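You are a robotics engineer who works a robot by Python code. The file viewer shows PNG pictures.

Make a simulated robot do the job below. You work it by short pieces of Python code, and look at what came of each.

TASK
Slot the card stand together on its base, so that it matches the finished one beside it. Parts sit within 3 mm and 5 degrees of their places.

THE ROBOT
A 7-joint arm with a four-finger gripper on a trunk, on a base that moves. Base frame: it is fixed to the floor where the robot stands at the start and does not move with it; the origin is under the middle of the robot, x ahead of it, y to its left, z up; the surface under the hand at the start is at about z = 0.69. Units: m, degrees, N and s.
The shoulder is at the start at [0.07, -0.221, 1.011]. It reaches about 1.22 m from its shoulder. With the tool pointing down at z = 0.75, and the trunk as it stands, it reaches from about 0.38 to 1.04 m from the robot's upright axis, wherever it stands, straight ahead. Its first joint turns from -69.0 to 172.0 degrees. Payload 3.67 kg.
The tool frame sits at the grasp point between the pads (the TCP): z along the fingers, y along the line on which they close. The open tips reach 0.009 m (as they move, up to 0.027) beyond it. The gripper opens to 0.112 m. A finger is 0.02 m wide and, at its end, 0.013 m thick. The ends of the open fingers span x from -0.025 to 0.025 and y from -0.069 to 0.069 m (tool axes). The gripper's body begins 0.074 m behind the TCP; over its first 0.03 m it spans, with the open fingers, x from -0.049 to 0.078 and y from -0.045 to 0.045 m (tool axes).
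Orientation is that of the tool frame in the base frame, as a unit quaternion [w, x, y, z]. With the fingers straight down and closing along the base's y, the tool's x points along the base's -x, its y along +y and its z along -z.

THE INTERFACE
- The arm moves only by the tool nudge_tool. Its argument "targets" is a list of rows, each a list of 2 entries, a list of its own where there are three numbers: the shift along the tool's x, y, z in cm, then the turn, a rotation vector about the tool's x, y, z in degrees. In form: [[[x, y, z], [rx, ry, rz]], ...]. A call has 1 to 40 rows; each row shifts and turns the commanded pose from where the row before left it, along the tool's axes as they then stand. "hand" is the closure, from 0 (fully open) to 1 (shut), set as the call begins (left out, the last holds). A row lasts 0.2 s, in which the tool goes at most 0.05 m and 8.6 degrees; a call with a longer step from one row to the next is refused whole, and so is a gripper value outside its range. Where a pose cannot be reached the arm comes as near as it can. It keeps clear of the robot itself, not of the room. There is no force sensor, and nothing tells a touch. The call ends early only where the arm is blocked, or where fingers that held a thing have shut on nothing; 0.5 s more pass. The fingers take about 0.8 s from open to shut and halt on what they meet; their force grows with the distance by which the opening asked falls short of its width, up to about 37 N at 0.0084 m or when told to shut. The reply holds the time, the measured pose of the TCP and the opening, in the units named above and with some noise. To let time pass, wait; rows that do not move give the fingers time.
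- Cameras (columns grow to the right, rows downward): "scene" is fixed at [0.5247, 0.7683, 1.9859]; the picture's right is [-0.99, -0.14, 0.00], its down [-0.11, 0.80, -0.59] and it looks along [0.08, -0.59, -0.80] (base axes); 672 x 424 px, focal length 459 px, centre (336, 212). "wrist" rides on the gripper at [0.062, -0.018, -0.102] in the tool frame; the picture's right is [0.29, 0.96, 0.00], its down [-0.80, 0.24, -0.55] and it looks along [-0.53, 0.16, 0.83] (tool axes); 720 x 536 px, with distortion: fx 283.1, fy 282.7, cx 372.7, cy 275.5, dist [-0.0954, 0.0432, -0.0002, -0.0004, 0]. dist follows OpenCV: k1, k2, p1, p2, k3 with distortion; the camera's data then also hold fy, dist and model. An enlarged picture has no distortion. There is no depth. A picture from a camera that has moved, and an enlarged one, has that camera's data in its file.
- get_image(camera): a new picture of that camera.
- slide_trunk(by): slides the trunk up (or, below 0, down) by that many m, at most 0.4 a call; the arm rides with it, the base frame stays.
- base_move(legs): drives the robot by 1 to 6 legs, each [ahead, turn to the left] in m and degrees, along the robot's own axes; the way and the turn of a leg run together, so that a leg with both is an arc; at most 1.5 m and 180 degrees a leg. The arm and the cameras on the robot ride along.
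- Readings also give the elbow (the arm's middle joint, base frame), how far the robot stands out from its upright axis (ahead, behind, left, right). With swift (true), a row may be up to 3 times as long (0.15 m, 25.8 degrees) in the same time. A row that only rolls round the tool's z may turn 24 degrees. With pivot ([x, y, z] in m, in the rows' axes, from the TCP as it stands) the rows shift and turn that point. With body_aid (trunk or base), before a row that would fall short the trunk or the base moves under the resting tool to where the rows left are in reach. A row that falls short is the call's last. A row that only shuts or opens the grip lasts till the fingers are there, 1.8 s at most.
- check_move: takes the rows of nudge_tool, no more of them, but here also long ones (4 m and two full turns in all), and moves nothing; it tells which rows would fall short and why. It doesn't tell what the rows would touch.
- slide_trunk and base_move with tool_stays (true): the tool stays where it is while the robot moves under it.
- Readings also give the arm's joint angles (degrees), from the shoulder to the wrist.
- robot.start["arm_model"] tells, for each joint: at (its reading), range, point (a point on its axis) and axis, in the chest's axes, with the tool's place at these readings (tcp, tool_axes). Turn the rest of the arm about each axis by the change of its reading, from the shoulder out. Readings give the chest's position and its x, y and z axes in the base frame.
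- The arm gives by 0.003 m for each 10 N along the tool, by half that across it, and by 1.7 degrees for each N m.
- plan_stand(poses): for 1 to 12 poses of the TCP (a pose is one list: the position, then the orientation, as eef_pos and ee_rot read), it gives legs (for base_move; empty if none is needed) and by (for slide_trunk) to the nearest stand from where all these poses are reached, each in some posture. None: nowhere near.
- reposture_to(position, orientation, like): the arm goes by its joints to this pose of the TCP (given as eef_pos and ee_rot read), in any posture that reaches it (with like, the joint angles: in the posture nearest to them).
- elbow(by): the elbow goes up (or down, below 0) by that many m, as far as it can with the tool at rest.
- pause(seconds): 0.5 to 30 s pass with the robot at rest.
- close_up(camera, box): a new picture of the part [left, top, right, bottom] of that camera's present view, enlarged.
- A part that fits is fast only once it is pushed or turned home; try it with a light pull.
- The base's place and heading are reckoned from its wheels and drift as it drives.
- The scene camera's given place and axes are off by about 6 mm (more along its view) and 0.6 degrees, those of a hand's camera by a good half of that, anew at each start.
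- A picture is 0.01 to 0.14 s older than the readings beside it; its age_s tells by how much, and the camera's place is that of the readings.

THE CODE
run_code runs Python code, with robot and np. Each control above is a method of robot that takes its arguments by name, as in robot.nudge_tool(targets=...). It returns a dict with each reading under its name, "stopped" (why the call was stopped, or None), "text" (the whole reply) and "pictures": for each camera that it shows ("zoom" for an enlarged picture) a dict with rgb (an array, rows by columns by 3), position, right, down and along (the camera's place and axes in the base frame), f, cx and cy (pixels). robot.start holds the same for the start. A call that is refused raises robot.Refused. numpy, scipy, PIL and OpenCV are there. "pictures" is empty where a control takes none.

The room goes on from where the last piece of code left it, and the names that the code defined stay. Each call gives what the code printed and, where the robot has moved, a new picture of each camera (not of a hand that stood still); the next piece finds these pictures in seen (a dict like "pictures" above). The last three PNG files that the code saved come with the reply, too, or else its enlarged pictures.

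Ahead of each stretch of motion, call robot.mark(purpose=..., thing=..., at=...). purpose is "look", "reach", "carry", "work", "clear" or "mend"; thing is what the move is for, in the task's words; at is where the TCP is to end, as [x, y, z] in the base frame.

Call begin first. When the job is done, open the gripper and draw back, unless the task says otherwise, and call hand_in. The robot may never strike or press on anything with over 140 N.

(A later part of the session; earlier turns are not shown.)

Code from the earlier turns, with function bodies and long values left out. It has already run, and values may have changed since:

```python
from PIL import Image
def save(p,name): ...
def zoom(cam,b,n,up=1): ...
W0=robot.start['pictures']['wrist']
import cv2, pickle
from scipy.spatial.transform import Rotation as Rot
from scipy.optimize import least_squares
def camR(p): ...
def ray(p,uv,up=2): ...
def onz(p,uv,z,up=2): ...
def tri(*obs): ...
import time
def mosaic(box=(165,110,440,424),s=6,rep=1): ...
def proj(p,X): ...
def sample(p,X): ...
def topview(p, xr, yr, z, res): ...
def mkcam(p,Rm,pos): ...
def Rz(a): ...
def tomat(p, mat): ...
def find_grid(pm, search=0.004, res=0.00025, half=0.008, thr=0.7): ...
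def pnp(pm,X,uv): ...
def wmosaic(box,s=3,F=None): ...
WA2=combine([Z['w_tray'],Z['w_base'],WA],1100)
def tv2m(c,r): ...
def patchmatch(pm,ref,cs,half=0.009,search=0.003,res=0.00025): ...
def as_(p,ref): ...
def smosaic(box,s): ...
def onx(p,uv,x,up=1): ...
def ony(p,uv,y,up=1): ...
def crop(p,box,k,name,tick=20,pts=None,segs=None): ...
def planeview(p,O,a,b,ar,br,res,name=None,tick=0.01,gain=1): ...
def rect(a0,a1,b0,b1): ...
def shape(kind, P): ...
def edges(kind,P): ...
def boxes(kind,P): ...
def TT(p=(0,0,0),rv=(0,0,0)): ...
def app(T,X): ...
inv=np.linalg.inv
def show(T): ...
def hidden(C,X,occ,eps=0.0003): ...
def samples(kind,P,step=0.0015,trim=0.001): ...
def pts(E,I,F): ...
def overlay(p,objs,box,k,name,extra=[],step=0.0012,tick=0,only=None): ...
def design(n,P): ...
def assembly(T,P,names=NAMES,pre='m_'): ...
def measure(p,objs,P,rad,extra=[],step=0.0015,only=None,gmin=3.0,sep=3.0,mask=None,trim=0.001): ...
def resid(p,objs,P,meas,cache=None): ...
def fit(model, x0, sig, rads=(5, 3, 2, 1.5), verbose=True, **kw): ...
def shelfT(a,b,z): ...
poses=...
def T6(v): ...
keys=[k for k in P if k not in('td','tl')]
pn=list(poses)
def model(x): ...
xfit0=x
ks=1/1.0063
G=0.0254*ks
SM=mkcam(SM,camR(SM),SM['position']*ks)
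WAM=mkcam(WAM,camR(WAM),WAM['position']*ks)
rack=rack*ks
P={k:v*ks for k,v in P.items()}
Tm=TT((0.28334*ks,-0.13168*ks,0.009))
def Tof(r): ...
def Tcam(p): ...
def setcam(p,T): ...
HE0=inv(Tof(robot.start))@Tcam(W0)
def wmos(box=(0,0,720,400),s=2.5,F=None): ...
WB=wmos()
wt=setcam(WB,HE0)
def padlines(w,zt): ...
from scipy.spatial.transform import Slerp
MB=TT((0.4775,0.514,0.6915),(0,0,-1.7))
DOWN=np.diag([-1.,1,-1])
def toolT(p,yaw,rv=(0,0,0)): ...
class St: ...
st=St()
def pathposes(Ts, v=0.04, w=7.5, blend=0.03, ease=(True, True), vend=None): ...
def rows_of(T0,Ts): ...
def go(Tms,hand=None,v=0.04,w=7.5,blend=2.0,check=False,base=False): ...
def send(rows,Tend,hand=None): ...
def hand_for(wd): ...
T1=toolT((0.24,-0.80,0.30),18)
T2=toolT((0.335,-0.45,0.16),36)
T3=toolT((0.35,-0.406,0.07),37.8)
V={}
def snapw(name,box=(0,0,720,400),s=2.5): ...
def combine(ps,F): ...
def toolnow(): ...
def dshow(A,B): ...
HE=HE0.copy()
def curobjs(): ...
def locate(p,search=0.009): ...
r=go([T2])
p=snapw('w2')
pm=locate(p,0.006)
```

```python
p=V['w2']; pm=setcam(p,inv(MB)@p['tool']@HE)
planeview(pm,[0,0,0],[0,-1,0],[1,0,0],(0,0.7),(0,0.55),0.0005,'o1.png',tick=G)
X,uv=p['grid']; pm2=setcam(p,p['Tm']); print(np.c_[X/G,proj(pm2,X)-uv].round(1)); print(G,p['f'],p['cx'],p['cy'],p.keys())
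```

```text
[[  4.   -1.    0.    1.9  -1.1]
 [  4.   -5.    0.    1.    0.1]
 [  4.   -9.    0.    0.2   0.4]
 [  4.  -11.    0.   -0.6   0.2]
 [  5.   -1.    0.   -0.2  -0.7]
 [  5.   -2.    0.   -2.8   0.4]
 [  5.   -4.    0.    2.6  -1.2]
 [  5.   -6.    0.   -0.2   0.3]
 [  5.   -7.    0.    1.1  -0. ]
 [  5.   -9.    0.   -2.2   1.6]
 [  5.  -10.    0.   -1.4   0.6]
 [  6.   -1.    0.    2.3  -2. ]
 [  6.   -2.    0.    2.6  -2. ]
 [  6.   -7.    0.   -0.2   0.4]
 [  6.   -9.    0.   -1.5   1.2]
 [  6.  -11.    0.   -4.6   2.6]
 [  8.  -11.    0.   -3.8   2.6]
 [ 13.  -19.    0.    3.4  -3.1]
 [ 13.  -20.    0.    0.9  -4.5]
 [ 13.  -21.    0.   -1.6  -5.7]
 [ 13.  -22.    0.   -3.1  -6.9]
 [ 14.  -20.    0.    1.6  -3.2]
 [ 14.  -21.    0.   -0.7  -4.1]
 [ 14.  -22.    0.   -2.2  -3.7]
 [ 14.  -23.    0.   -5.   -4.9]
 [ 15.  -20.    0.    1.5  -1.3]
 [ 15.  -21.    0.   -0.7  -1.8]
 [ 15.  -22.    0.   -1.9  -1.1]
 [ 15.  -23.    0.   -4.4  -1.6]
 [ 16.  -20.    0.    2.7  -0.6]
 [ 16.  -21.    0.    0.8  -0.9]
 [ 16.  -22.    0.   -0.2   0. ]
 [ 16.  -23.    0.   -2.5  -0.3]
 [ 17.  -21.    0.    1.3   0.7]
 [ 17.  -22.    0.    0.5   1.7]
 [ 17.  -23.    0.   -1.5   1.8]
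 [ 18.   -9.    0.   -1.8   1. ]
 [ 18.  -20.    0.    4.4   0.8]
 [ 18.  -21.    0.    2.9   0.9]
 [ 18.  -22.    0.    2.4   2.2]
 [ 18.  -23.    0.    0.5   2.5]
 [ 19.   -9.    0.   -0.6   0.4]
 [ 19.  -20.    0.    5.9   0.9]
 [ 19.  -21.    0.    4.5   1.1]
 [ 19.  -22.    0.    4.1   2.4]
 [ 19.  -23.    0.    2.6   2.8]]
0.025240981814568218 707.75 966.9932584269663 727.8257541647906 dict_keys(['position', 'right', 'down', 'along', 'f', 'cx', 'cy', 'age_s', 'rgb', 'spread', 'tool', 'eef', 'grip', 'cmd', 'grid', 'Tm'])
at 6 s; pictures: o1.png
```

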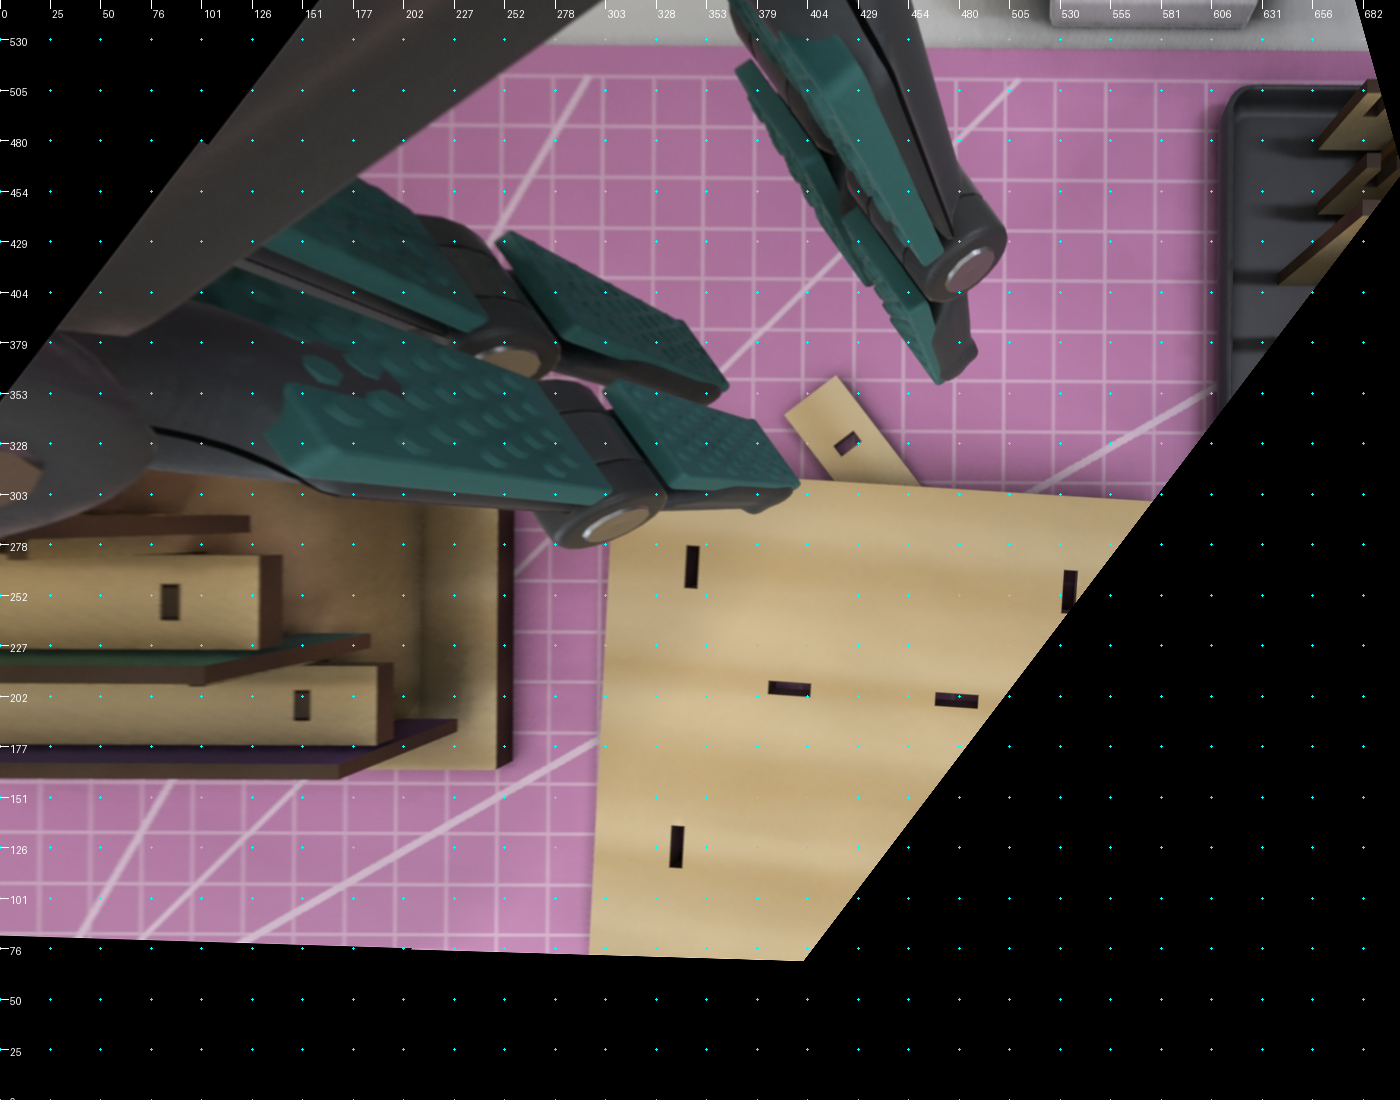

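```python
def locate(p,search=0.004,shift=(0,0,0)):
    pm=setcam(p,TT(shift)@inv(MB)@p['tool']@HE)
    for it in range(3):
        X,uv=find_grid(pm,search=search if it==0 else 0.002,half=0.006,thr=0.78)
        pm,e=pnp(pm,X,uv)
    print('grid',len(X),np.median(abs(e),0).round(2))
    p['grid']=(X,uv); p['Tm']=Tcam(pm); return pm
for n in('w1','w2'):
    p=V[n]; pm=locate(p,0.006,(-0.007,0,0)); print(show(p['tool']@HE@inv(p['Tm'])))
V['w0']=dict(WA2); V['w0'].update(tool=Tof(robot.start),Tm=Tcam(WAM),grip=0.1119)
p=V['w0'];print(show(p['tool']@HE@inv(p['Tm'])))
overlay(setcam(V['w1'],V['w1']['Tm']),curobjs(),None,1,'o1.png')
overlay(setcam(V['w2'],V['w2']['Tm']),curobjs(),None,1,'o2.png')
```

```text
grid 66 [0.3 0.2]
p(mm)=[487.13 516.28 693.07] rpy=[-0.08  0.1  -2.04]
grid 73 [0.73 0.31]
p(mm)=[485.69 517.73 692.99] rpy=[ 0.21  0.14 -1.89]
p(mm)=[487.57 518.08 692.68] rpy=[-0.01  0.02 -2.12]
at 6 s; pictures: o1.png, o2.png
```

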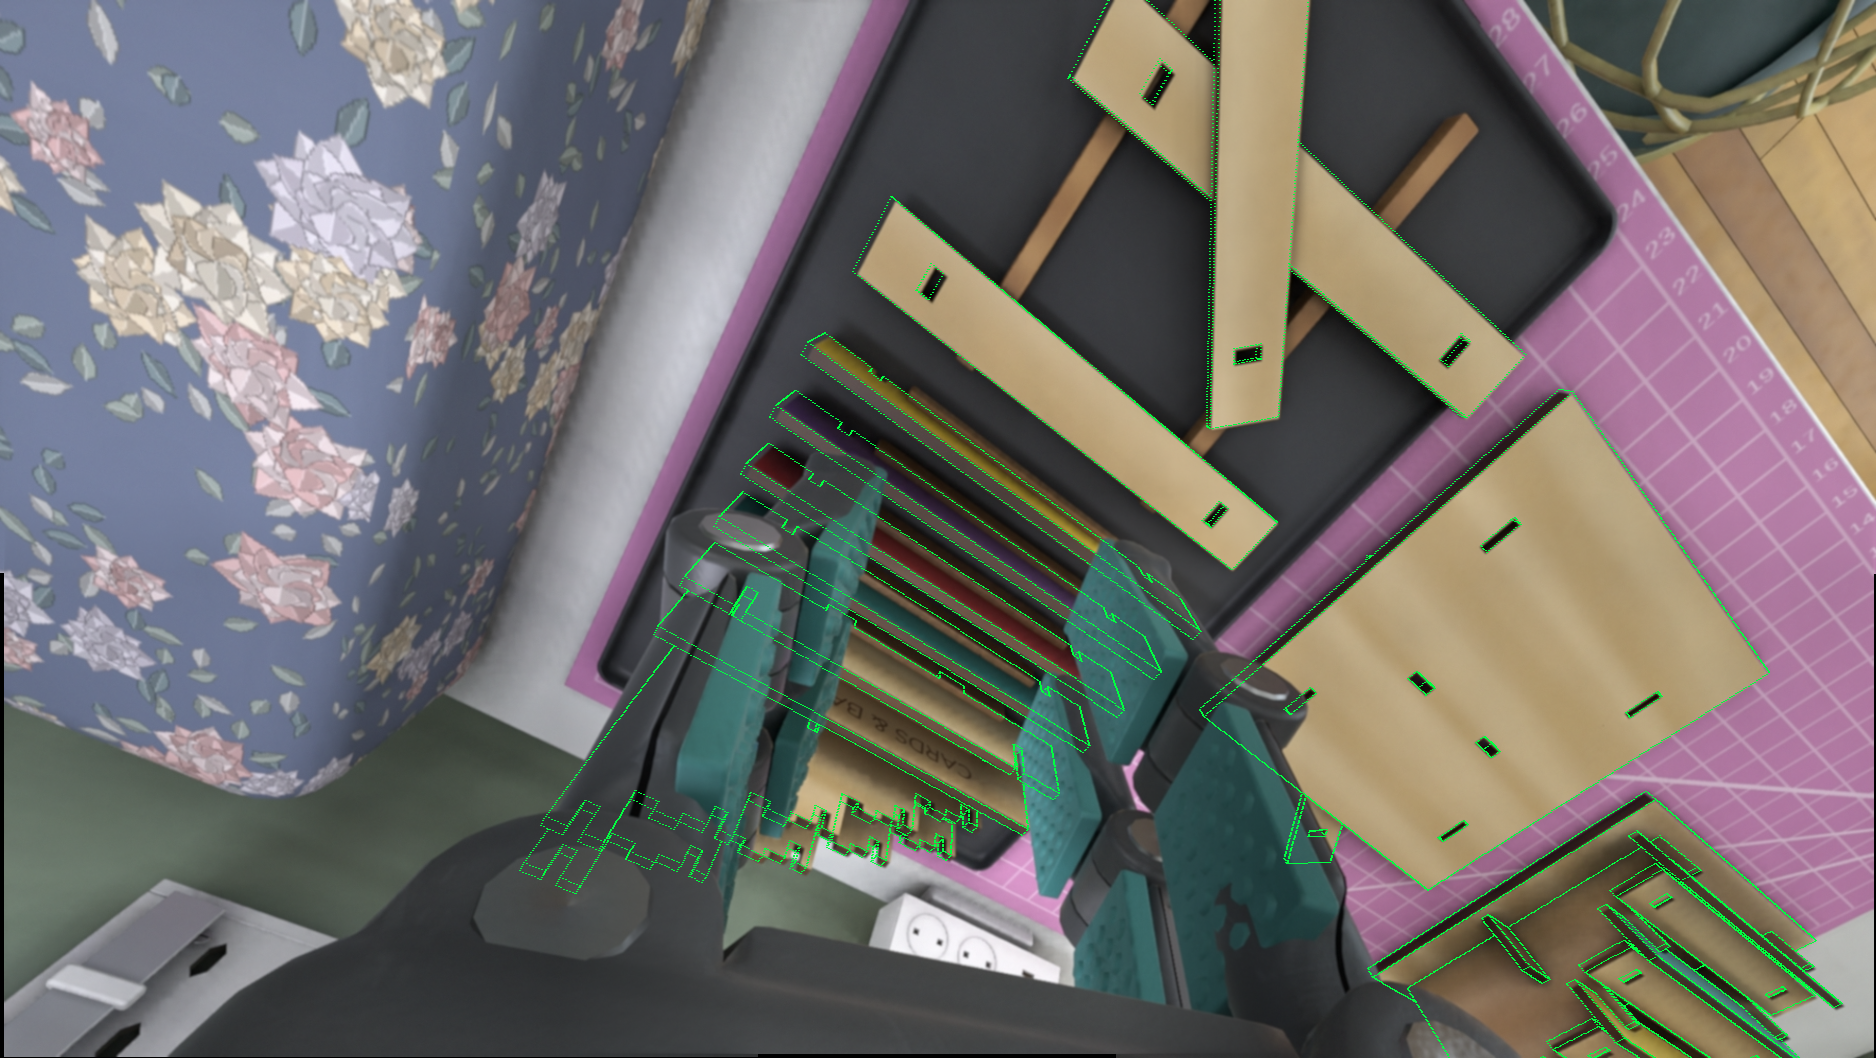

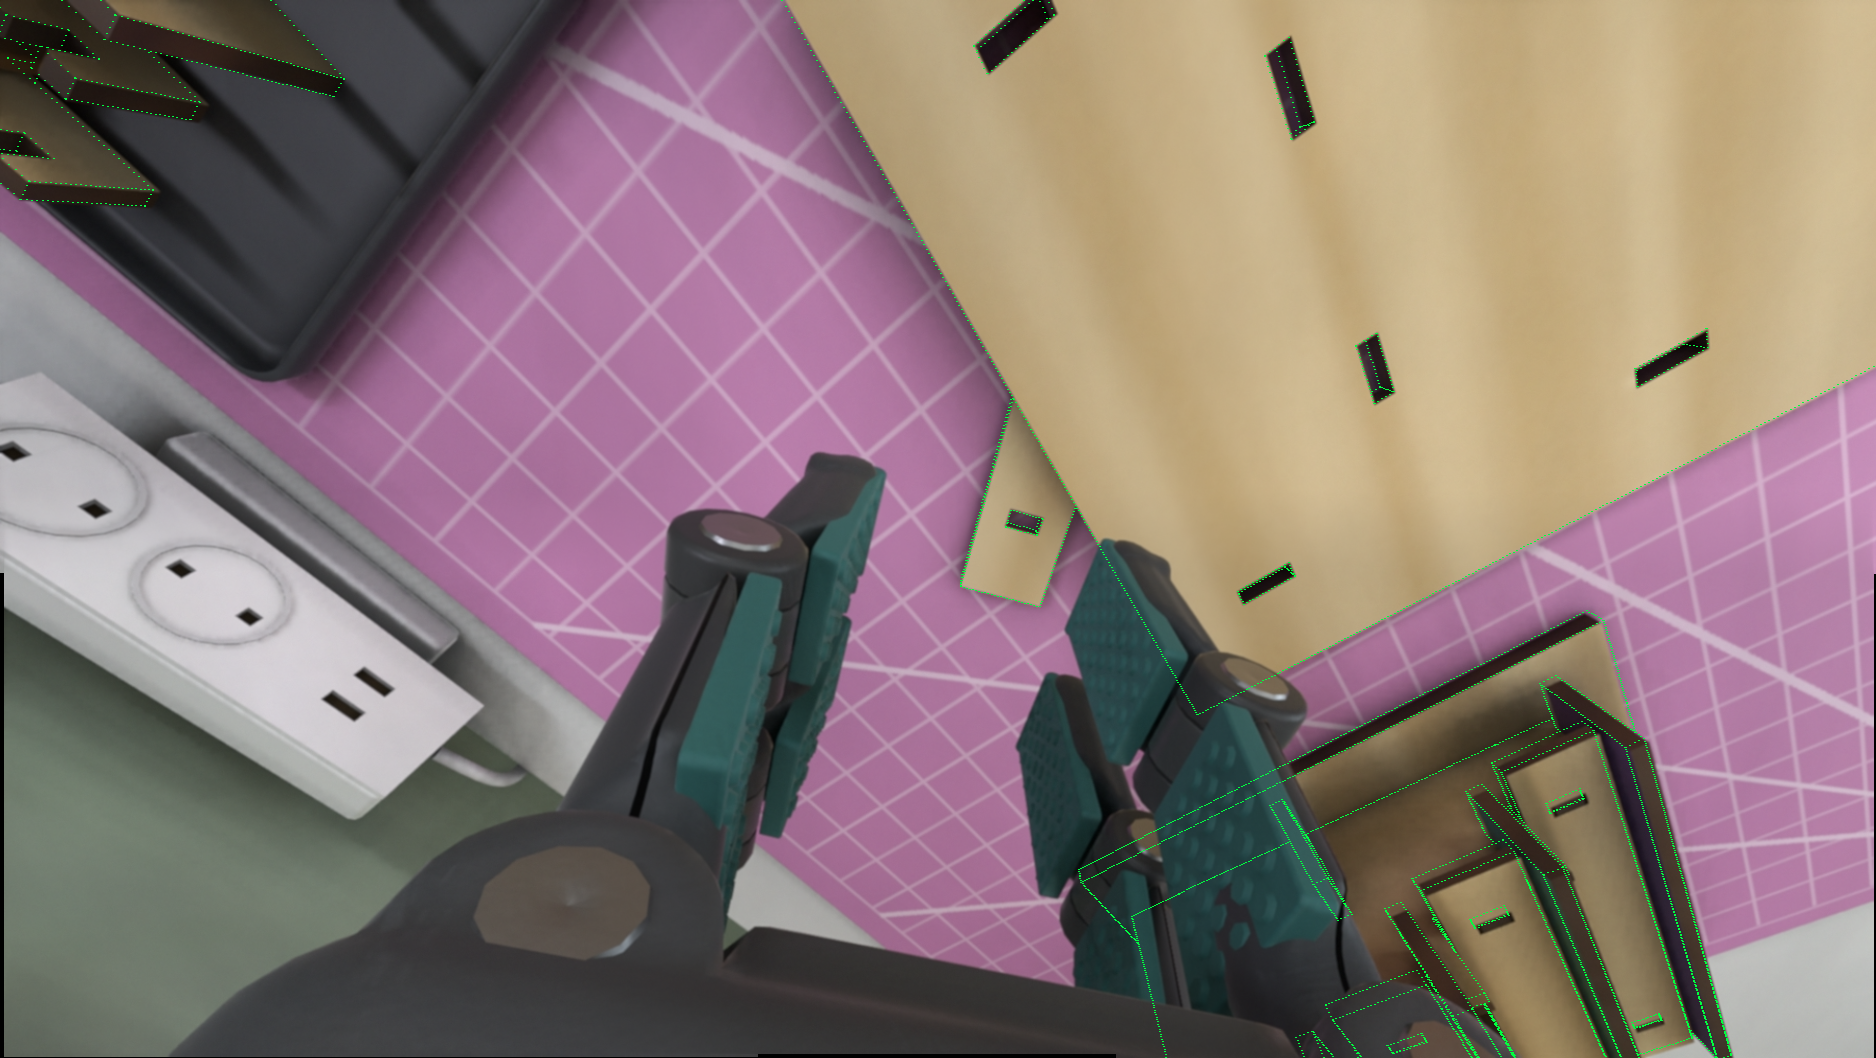

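```python
crop(V['w2'],(640,430,1330,920),2.4,'o1.png',50)
a=crop(WB,(140,390,700,800),1.6,None,50); b=crop(WB,(1150,610,1650,1020),1.6,None,50)
Image.fromarray(np.hstack([a,b])).save('o2.png')
p=zoom('scene',[220,185,332,255],'g1',2)
```

```text
g1 {'f': 2755.4, 'cx': 696.0, 'cy': 164.0, 'rgb': (424, 672, 3)}
at 6 s; pictures: o1.png, o2.png, g1.png
```

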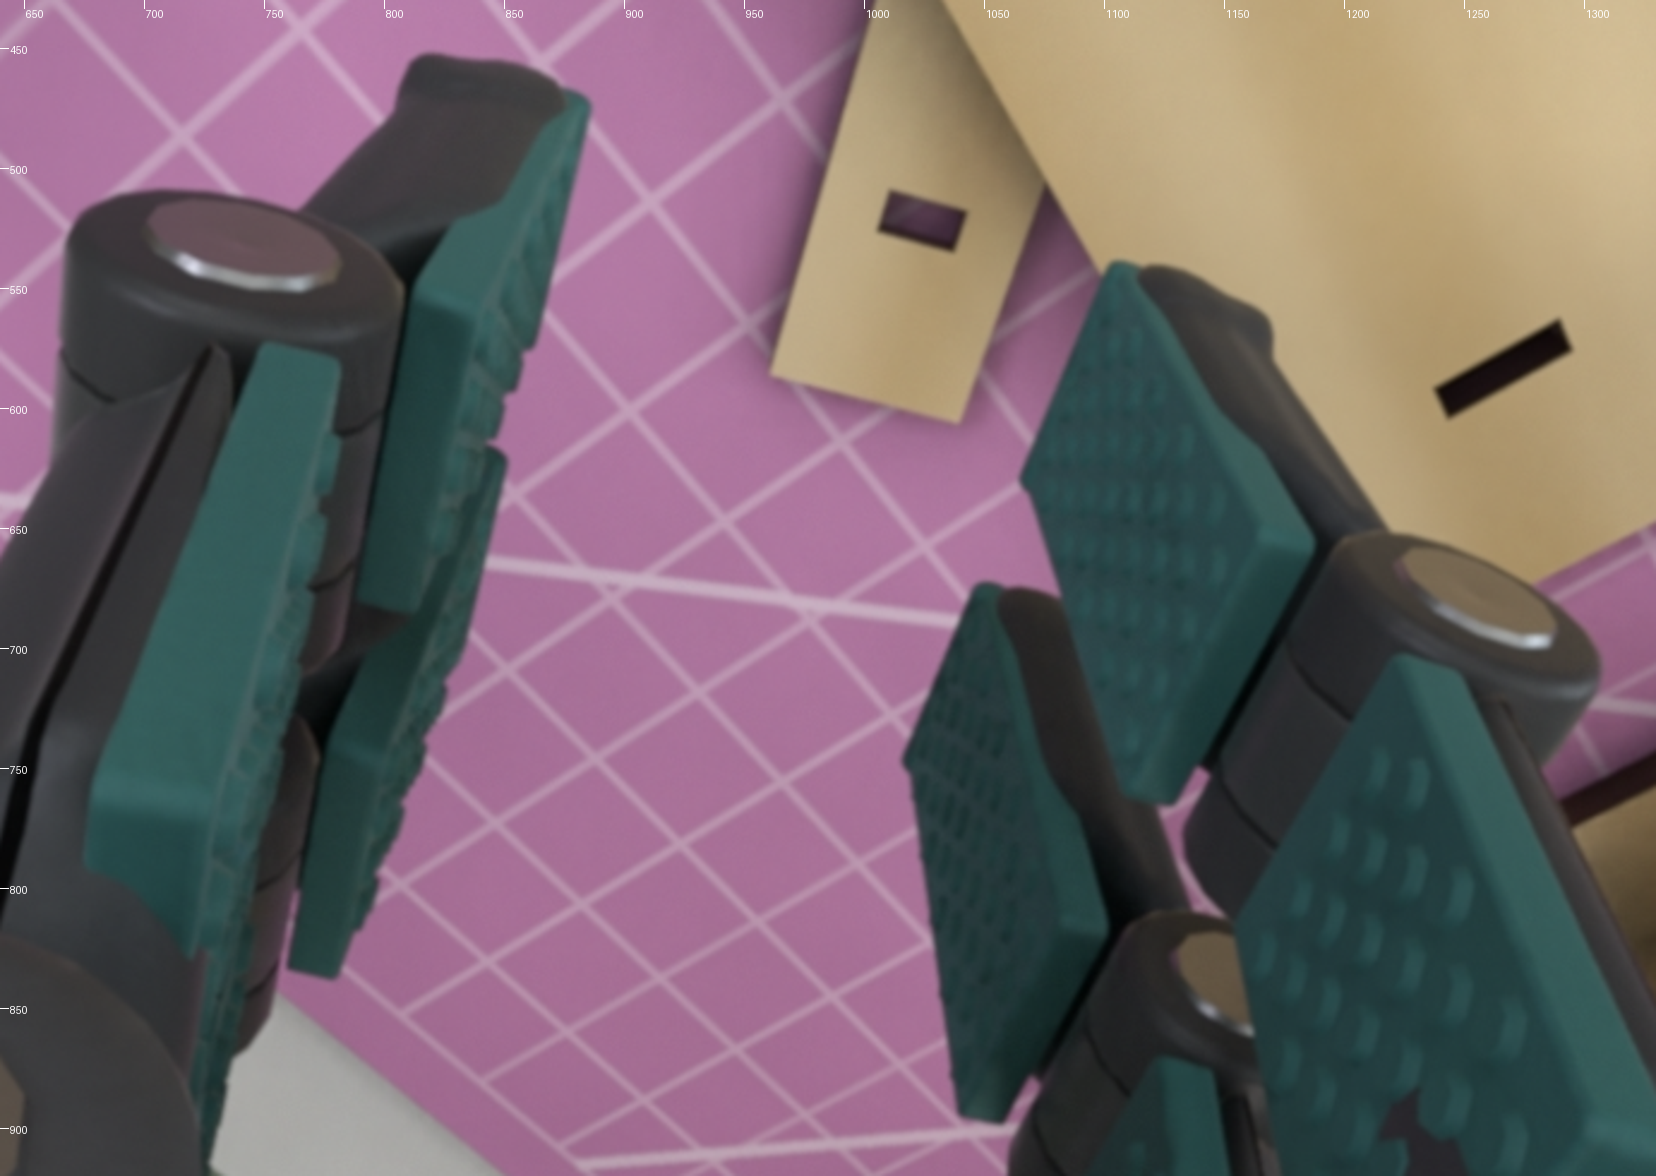

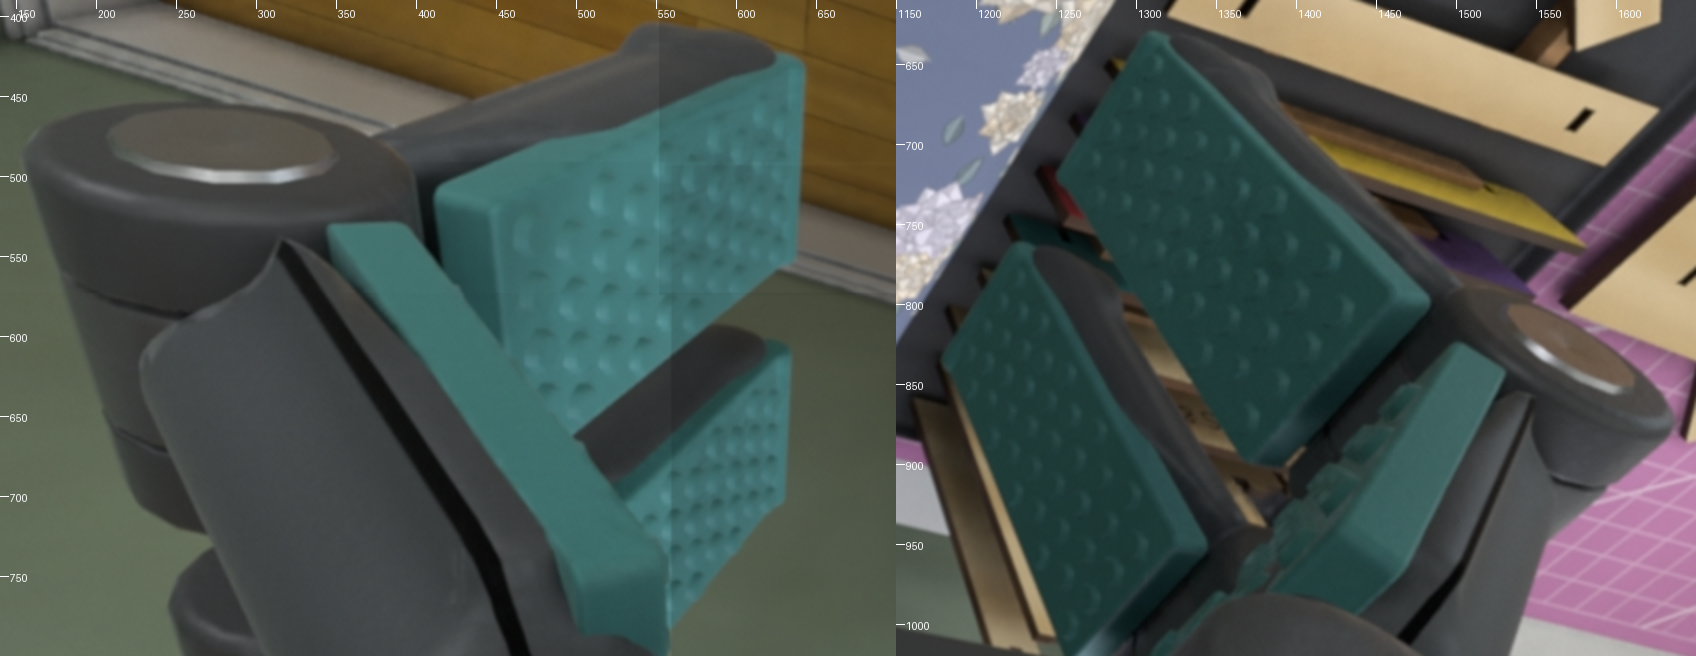

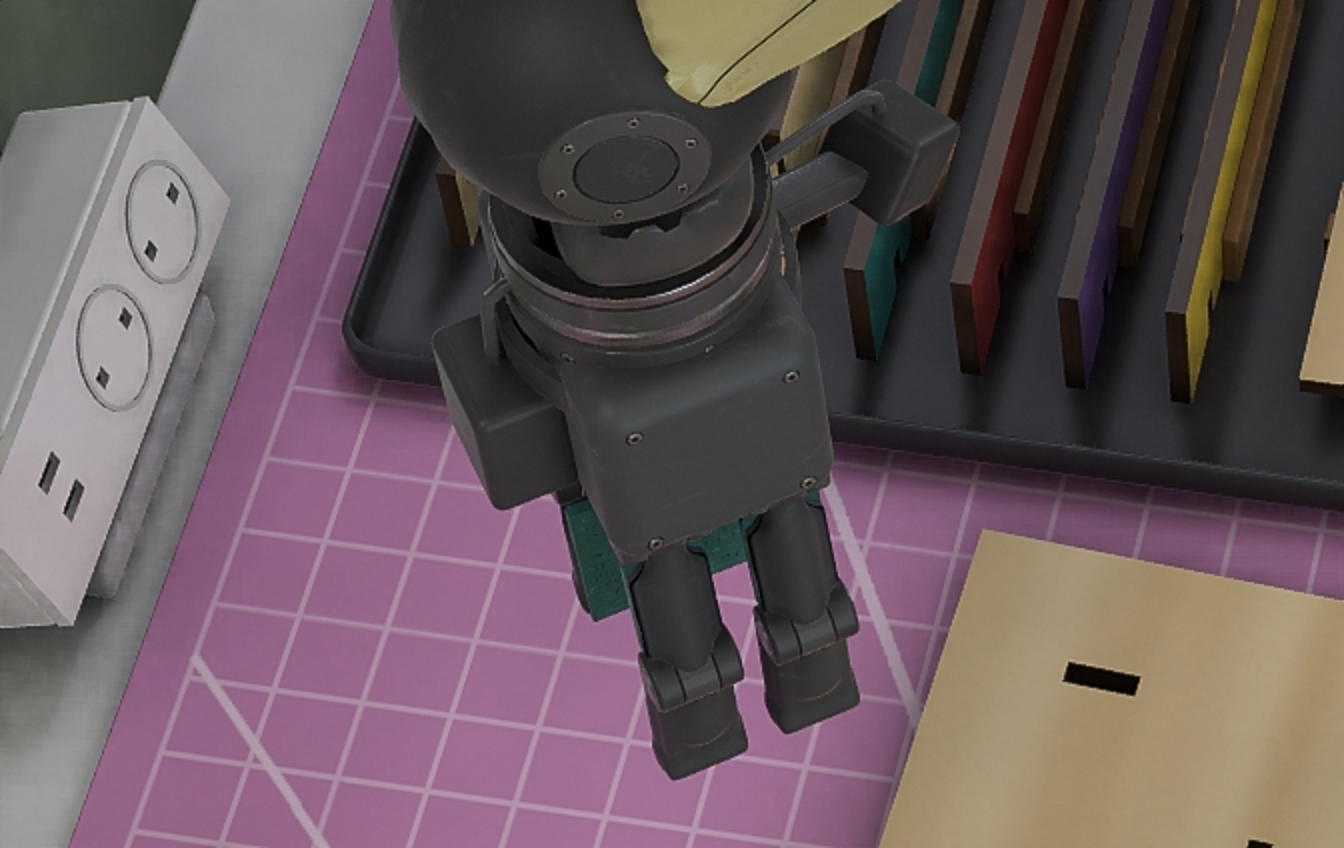

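```python
obs=[(40.5,-1,25,0,886.7,470.8),(40.5,-1,5,0,863.3,574.6),(40.5,-1,-5,0,851.7,619.6),(40.5,-1,-25,0,832.5,704.2),
(40.5,1,25,0,1103.3,537.9),(40.5,1,5,0,1064.6,630),(40.5,1,-5,0,1047.1,672.5),(40.5,1,-25,0,1015.8,746.7),
(40.5,-1,25,1,836.7,562.5),(40.5,-1,5,1,812,685.4),(40.5,-1,-5,1,800.4,747.5),(40.5,-1,-25,1,780.8,838.3),
(40.5,1,25,1,1164.2,651.7),(40.5,1,5,1,1108.3,762),(40.5,1,-5,1,1082.5,814.2),(40.5,1,-25,1,1040,895),
(111.9,-1,25,0,643.1,425.6),(111.9,-1,5,0,638.1,552.5),(111.9,-1,-5,0,635,605),(111.9,-1,-25,0,631.3,702.5),(111.9,-1,25,1,450.6,519.4),
(111.9,1,25,0,1309.4,628.1),(111.9,1,5,0,1249.4,720),(111.9,1,-5,0,1224.4,760),(111.9,1,-25,0,1177.5,834.4),(111.9,1,25,1,1462.5,795.6),(111.9,1,5,1,1375,901),(111.9,1,-5,1,1325,953.8)]
def padres(HEx,g):
    zt,pl,xo,xi,yt,yr=g; c=setcam(WB,HEx)
    X=[(np.sign(x)*(xo if abs(x)>10 else xi),s*(w/2+(yr if rt else yt)),(9 if w>100 else zt)-rt*pl) for w,s,x,rt,u,v in obs]
    return (proj(c,np.array(X)/1000)-np.array(obs)[:,4:]).ravel()
def dHE(x): 
    T=HE0.copy(); T[:3,:3]=Rot.from_rotvec(x[3:6],degrees=True).as_matrix()@T[:3,:3]; T[:3,3]+=np.array(x[:3])/1000; return T
s=least_squares(lambda x:padres(dHE(x),x[6:]),np.r_[np.zeros(6),26.5,40,25,5,0,0]); print(s.x.round(2),s.fun.std(),(np.sqrt(np.diag(np.linalg.inv(s.jac.T@s.jac)))*s.fun.std()).round(2))
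xpad=s.x; HE=dHE(s.x)
for n in('w0','w1','w2'): print(show(V[n]['tool']@HE@inv(V[n]['Tm'])))
```

```text
[-1.69  2.71 -1.44  0.17 -0.03 -0.06 26.78 45.07 24.99  5.32  0.67  2.24] 1.8916059454347034 [0.43 0.38 0.68 0.15 0.24 0.1  0.3  0.46 0.15 0.1  0.21 0.16]
p(mm)=[488.31 519.34 690.64] rpy=[-0.18 -0.02 -2.06]
p(mm)=[487.65 518.14 692.05] rpy=[-0.23  0.01 -1.98]
p(mm)=[485.59 520.08 692.78] rpy=[ 0.09  0.01 -1.84]
at 6 s; pictures: none, as the robot has not moved
```

```python
def ztip(w): return float(np.interp(w,[0,0.02,0.04,0.06,0.08,0.1,0.112],[0.0255,0.0268,0.0268,0.0245,0.020,0.014,0.009]))
def gripboxes(w,m=0.0015,body=True):
    zt=ztip(w); B=[]
    for s in(-1,1):
        for y0,y1,z0,z1 in((w/2-0.0005,w/2+0.015+m,zt-0.02,zt+m),(w/2,w/2+0.02+m,zt-0.038,zt-0.02),(w/2,w/2+0.029+m,zt-0.062,zt-0.036),(min(w/2+0.004,0.02),max(w/2+0.03,0.045),-0.076,zt-0.06)):
            B.append([(-0.026-m,min(s*y0,s*y1),z0),(0.026+m,max(s*y0,s*y1),z1)])
    if body: B+=[[(-0.036,-0.048,-0.16),(0.036,0.048,-0.068)],[(-0.055,-0.03,-0.15),(-0.03,0.03,-0.072)],[(-0.055,-0.055,-0.28),(0.055,0.055,-0.15)],[(0.03,-0.04,-0.15),(0.095,0.005,-0.092)]]
    return np.array(B)
bodypoly=np.array([(120,1070),(330,910),(440,820),(560,790),(720,800),(745,910),(1330,985),(1460,975),(1560,1060),(1900,1060),(1900,1600),(0,1600),(0,1070)],float)
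bodypoly=((bodypoly-[WB['cx'],WB['cy']])/WB['f']).astype(np.float32)
def wmask(p,uv,prof=None):
    q=(uv-[p['cx'],p['cy']])/p['f']
    return np.array([cv2.pointPolygonTest(bodypoly,(float(a),float(b)),False)<0 for a,b in q],bool)
def wopts(pm,**kw):
    return dict(extra=[(rack,np.eye(4)),(gripboxes(pm['grip'],body=False),Tcam(pm)@inv(HE))],mask=wmask,**kw)
def pert(T,x):
    T=T.copy(); T[:3,:3]=Rot.from_rotvec(x[3:6],degrees=True).as_matrix()@T[:3,:3]; T[:3,3]+=np.array(x[:3])/1000; return T
def fit(model,x0,sig,rads=(5,3,2,1.5),verbose=True,more=None,nfev=10,**kw):
    x=np.array(x0,float); x0=x.copy(); sig=np.array(sig,float)
    for rad in rads:
        P_,views=model(x)
        ms=[measure(c,o,P_,rad*op.get('k',1),**{**kw,**{k:v for k,v in op.items() if k not in('k','w')}}) for c,o,op in views]
        def f(x,split=False):
            P_,views=model(x); cache={}
            rs=[resid(c,o,P_,m,cache)*op.get('w',1) for (c,o,op),m in zip(views,ms)]
            if split: return rs
            r=np.concatenate(rs); c=max(0.3,rad*0.2)
            r=np.sign(r)*c*np.sqrt(np.log1p((r/c)**2))
            return np.r_[r,(x-x0)/sig*0.5,more(x,views) if more else []]
        s=least_squares(lambda z:f(x+z*sig),np.zeros(len(x)),max_nfev=nfev,method='trf',x_scale=10.0); x=x+s.x*sig
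    rs=f(x,True); cov=np.linalg.inv(s.jac.T@s.jac)*0.25
    if verbose: print('fit n',[len(r) for r in rs],'mad',[round(float(np.median(abs(r))),2) if len(r) else None for r in rs])
    fit.ms=ms
    return x,np.sqrt(np.diag(cov))*sig
SM['grid']=find_grid(SM,search=0.002,half=0.006,thr=0.78)
V['w0']['grid']=find_grid(setcam(V['w0'],V['w0']['Tm']),search=0.002,half=0.006,thr=0.7)
def gridres(c,gx,gy):
    X,uv=c['grid']
    if len(X)==0: return np.zeros(0)
    i=np.round(X[:,0]/G).astype(int); j=np.round(-X[:,1]/G).astype(int)
    r=(proj(c,X+np.c_[gx[i],gy[j],0*i]/1000)-uv).ravel(); return np.sign(r)*0.6*np.sqrt(np.log1p((r/0.6)**2))
keys=['H','H0','Ht','sd','th','gd','bh','rh','rs','gh','gsl','shw','shl','sw','hl','tw','tb','u0','sl','tc','gs','uL']
P['H0']=33.2
def model(x):
    P_=dict(P); P_.update(zip(keys,x[:len(keys)])); v=x[len(keys):]
    o={n:(poses[n][0],T6(v[6*i:6*i+6])) for i,n in enumerate(pn)}
    m=v[6*len(pn):]
    o.update(assembly(T6([m[0],m[1],P_['tb'],0,0,m[2]]),P_)); m=m[3:]
    vs=[(setcam(SM,pert(Tcam(SM),m[:6])),o,dict(extra=[(rack,np.eye(4))]))]
    for i,n in enumerate(['w0','w1','w2']):
        c=setcam(V[n],pert(V[n]['Tm'],m[6+6*i:12+6*i])); vs.append((c,o,wopts(c,k=1.6,sep=4,w=0.8)))
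    return P_,vs
def more(x,views): return np.concatenate([gridres(c,x[-58:-37],x[-37:])*1.5 for c,_,_ in views])
x0=[P[k] for k in keys]; sig=[1.0]*len(keys)
for n in pn:
    x0+=list(poses[n][1]); sig+={'base':[2,2,2,1,1,1],'s4':[2,2,.3,.01,.01,2]}.get(n,[2,2,1,0.05,0.05,1] if poses[n][0]=='shelf' else [2,2,2,0.01,1,0.3])
x0+=[Tm[0,3]*1000,Tm[1,3]*1000,0]+[0]*24+[0]*58; sig+=[1,1,0.3]+[3,3,3,.3,.3,.3]*4+[0.2]*58
t=time.time(); x,sd=fit(model,x0,sig,rads=(5,3,1.5),step=0.0025,more=more,nfev=6); print(time.time()-t)
print({k:(round(float(a),2),round(float(b),2)) for k,a,b in zip(keys,x,sd)})
for i,n in enumerate(pn): print(n,x[len(keys)+6*i:][:6].round(2))
print(x[-85:-82],x[-82:-58].reshape(4,6).round(2),x[-58:].round(2))
P1,views=model(x); xfit1=x
Pk=P; P=P1
overlay(views[2][0],views[0][1],(700,0,1876,1058),1.5,'o1.png',extra=views[2][2]['extra'])
overlay(views[3][0],views[0][1],None,1,'o2.png',extra=views[3][2]['extra']); P=Pk
```

```text
fit n [5850, 1195, 2310, 901] mad [0.05, 0.07, 0.11, 0.06]
35.8240327835083
{'H': (33.9, 0.03), 'H0': (34.28, 0.05), 'Ht': (33.81, 0.31), 'sd': (13.08, 0.58), 'th': (5.96, 0.11), 'gd': (16.2, 0.64), 'bh': (50.39, 0.26), 'rh': (44.36, 0.12), 'rs': (13.19, 0.58), 'gh': (62.12, 0.15), 'gsl': (15.66, 0.61), 'shw': (32.33, 0.02), 'shl': (12.11, 0.17), 'sw': (6.38, 0.03), 'hl': (20.36, 0.15), 'tw': (12.09, 0.31), 'tb': (8.72, 0.04), 'u0': (-104.92, 0.04), 'sl': (10.05, 0.02), 'tc': (30.93, 0.03), 'gs': (12.0, 0.05), 'uL': (111.04, 0.07)}
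s1 [ 198.1  -759.81   18.24   -0.01   -0.     -0.01]
s2 [  85.02 -724.24   18.12   -0.01   -0.01    3.7 ]
s3 [  72.57 -777.75   24.16    0.04   -0.05  -45.59]
yellow [ 248.97 -759.73    3.98   -0.      0.18   -0.01]
purple [ 279.98 -759.53    4.25   -0.     -0.07   -0.01]
red [ 310.91 -759.42    4.26   -0.     -0.05    0.  ]
teal [ 341.86 -759.32    4.39   -0.     -0.11   -0.  ]
brace [ 372.85 -759.62   12.56   -0.      0.09    0.  ]
sign [ 403.91 -759.87    3.97   -0.      0.1    -0.01]
sideA [ 434.77 -759.61   12.48   -0.      0.1   -90.01]
sideB [ 465.76 -759.7    12.28    0.      0.11  -90.04]
base [ 181.18 -442.16   13.38   -1.13   -0.89   -3.31]
s4 [ 250.17 -483.12   -0.09   -0.      0.    -52.37]
[ 282.1577 -130.4344   -0.0011] [[-4.2  -6.84  6.86  0.36 -0.13  0.07]
 [-0.78  0.29  0.69 -0.03  0.01 -0.08]
 [ 0.08 -0.57  2.46 -0.14  0.03  0.02]
 [ 0.85 -0.32 -0.03  0.04  0.06  0.12]] [ 0.   -0.93 -0.64 -0.34 -0.57 -0.29 -0.58 -0.28 -0.02 -0.22  0.03  0.16  0.01  0.36  0.59  0.32  0.59  0.34  0.61  0.89 -0.   -0.    0.16  0.27  0.08  0.13
  0.01  0.03 -0.09  0.02 -0.19 -0.02 -0.35  0.03 -0.32  0.03 -0.32  0.09 -0.32  0.09 -0.31  0.11  0.35  0.12  0.27  0.    0.    0.    0.    0.    0.    0.
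  0.    0.    0.    0.    0.    0.  ]
at 6 s; pictures: o1.png, o2.png
```

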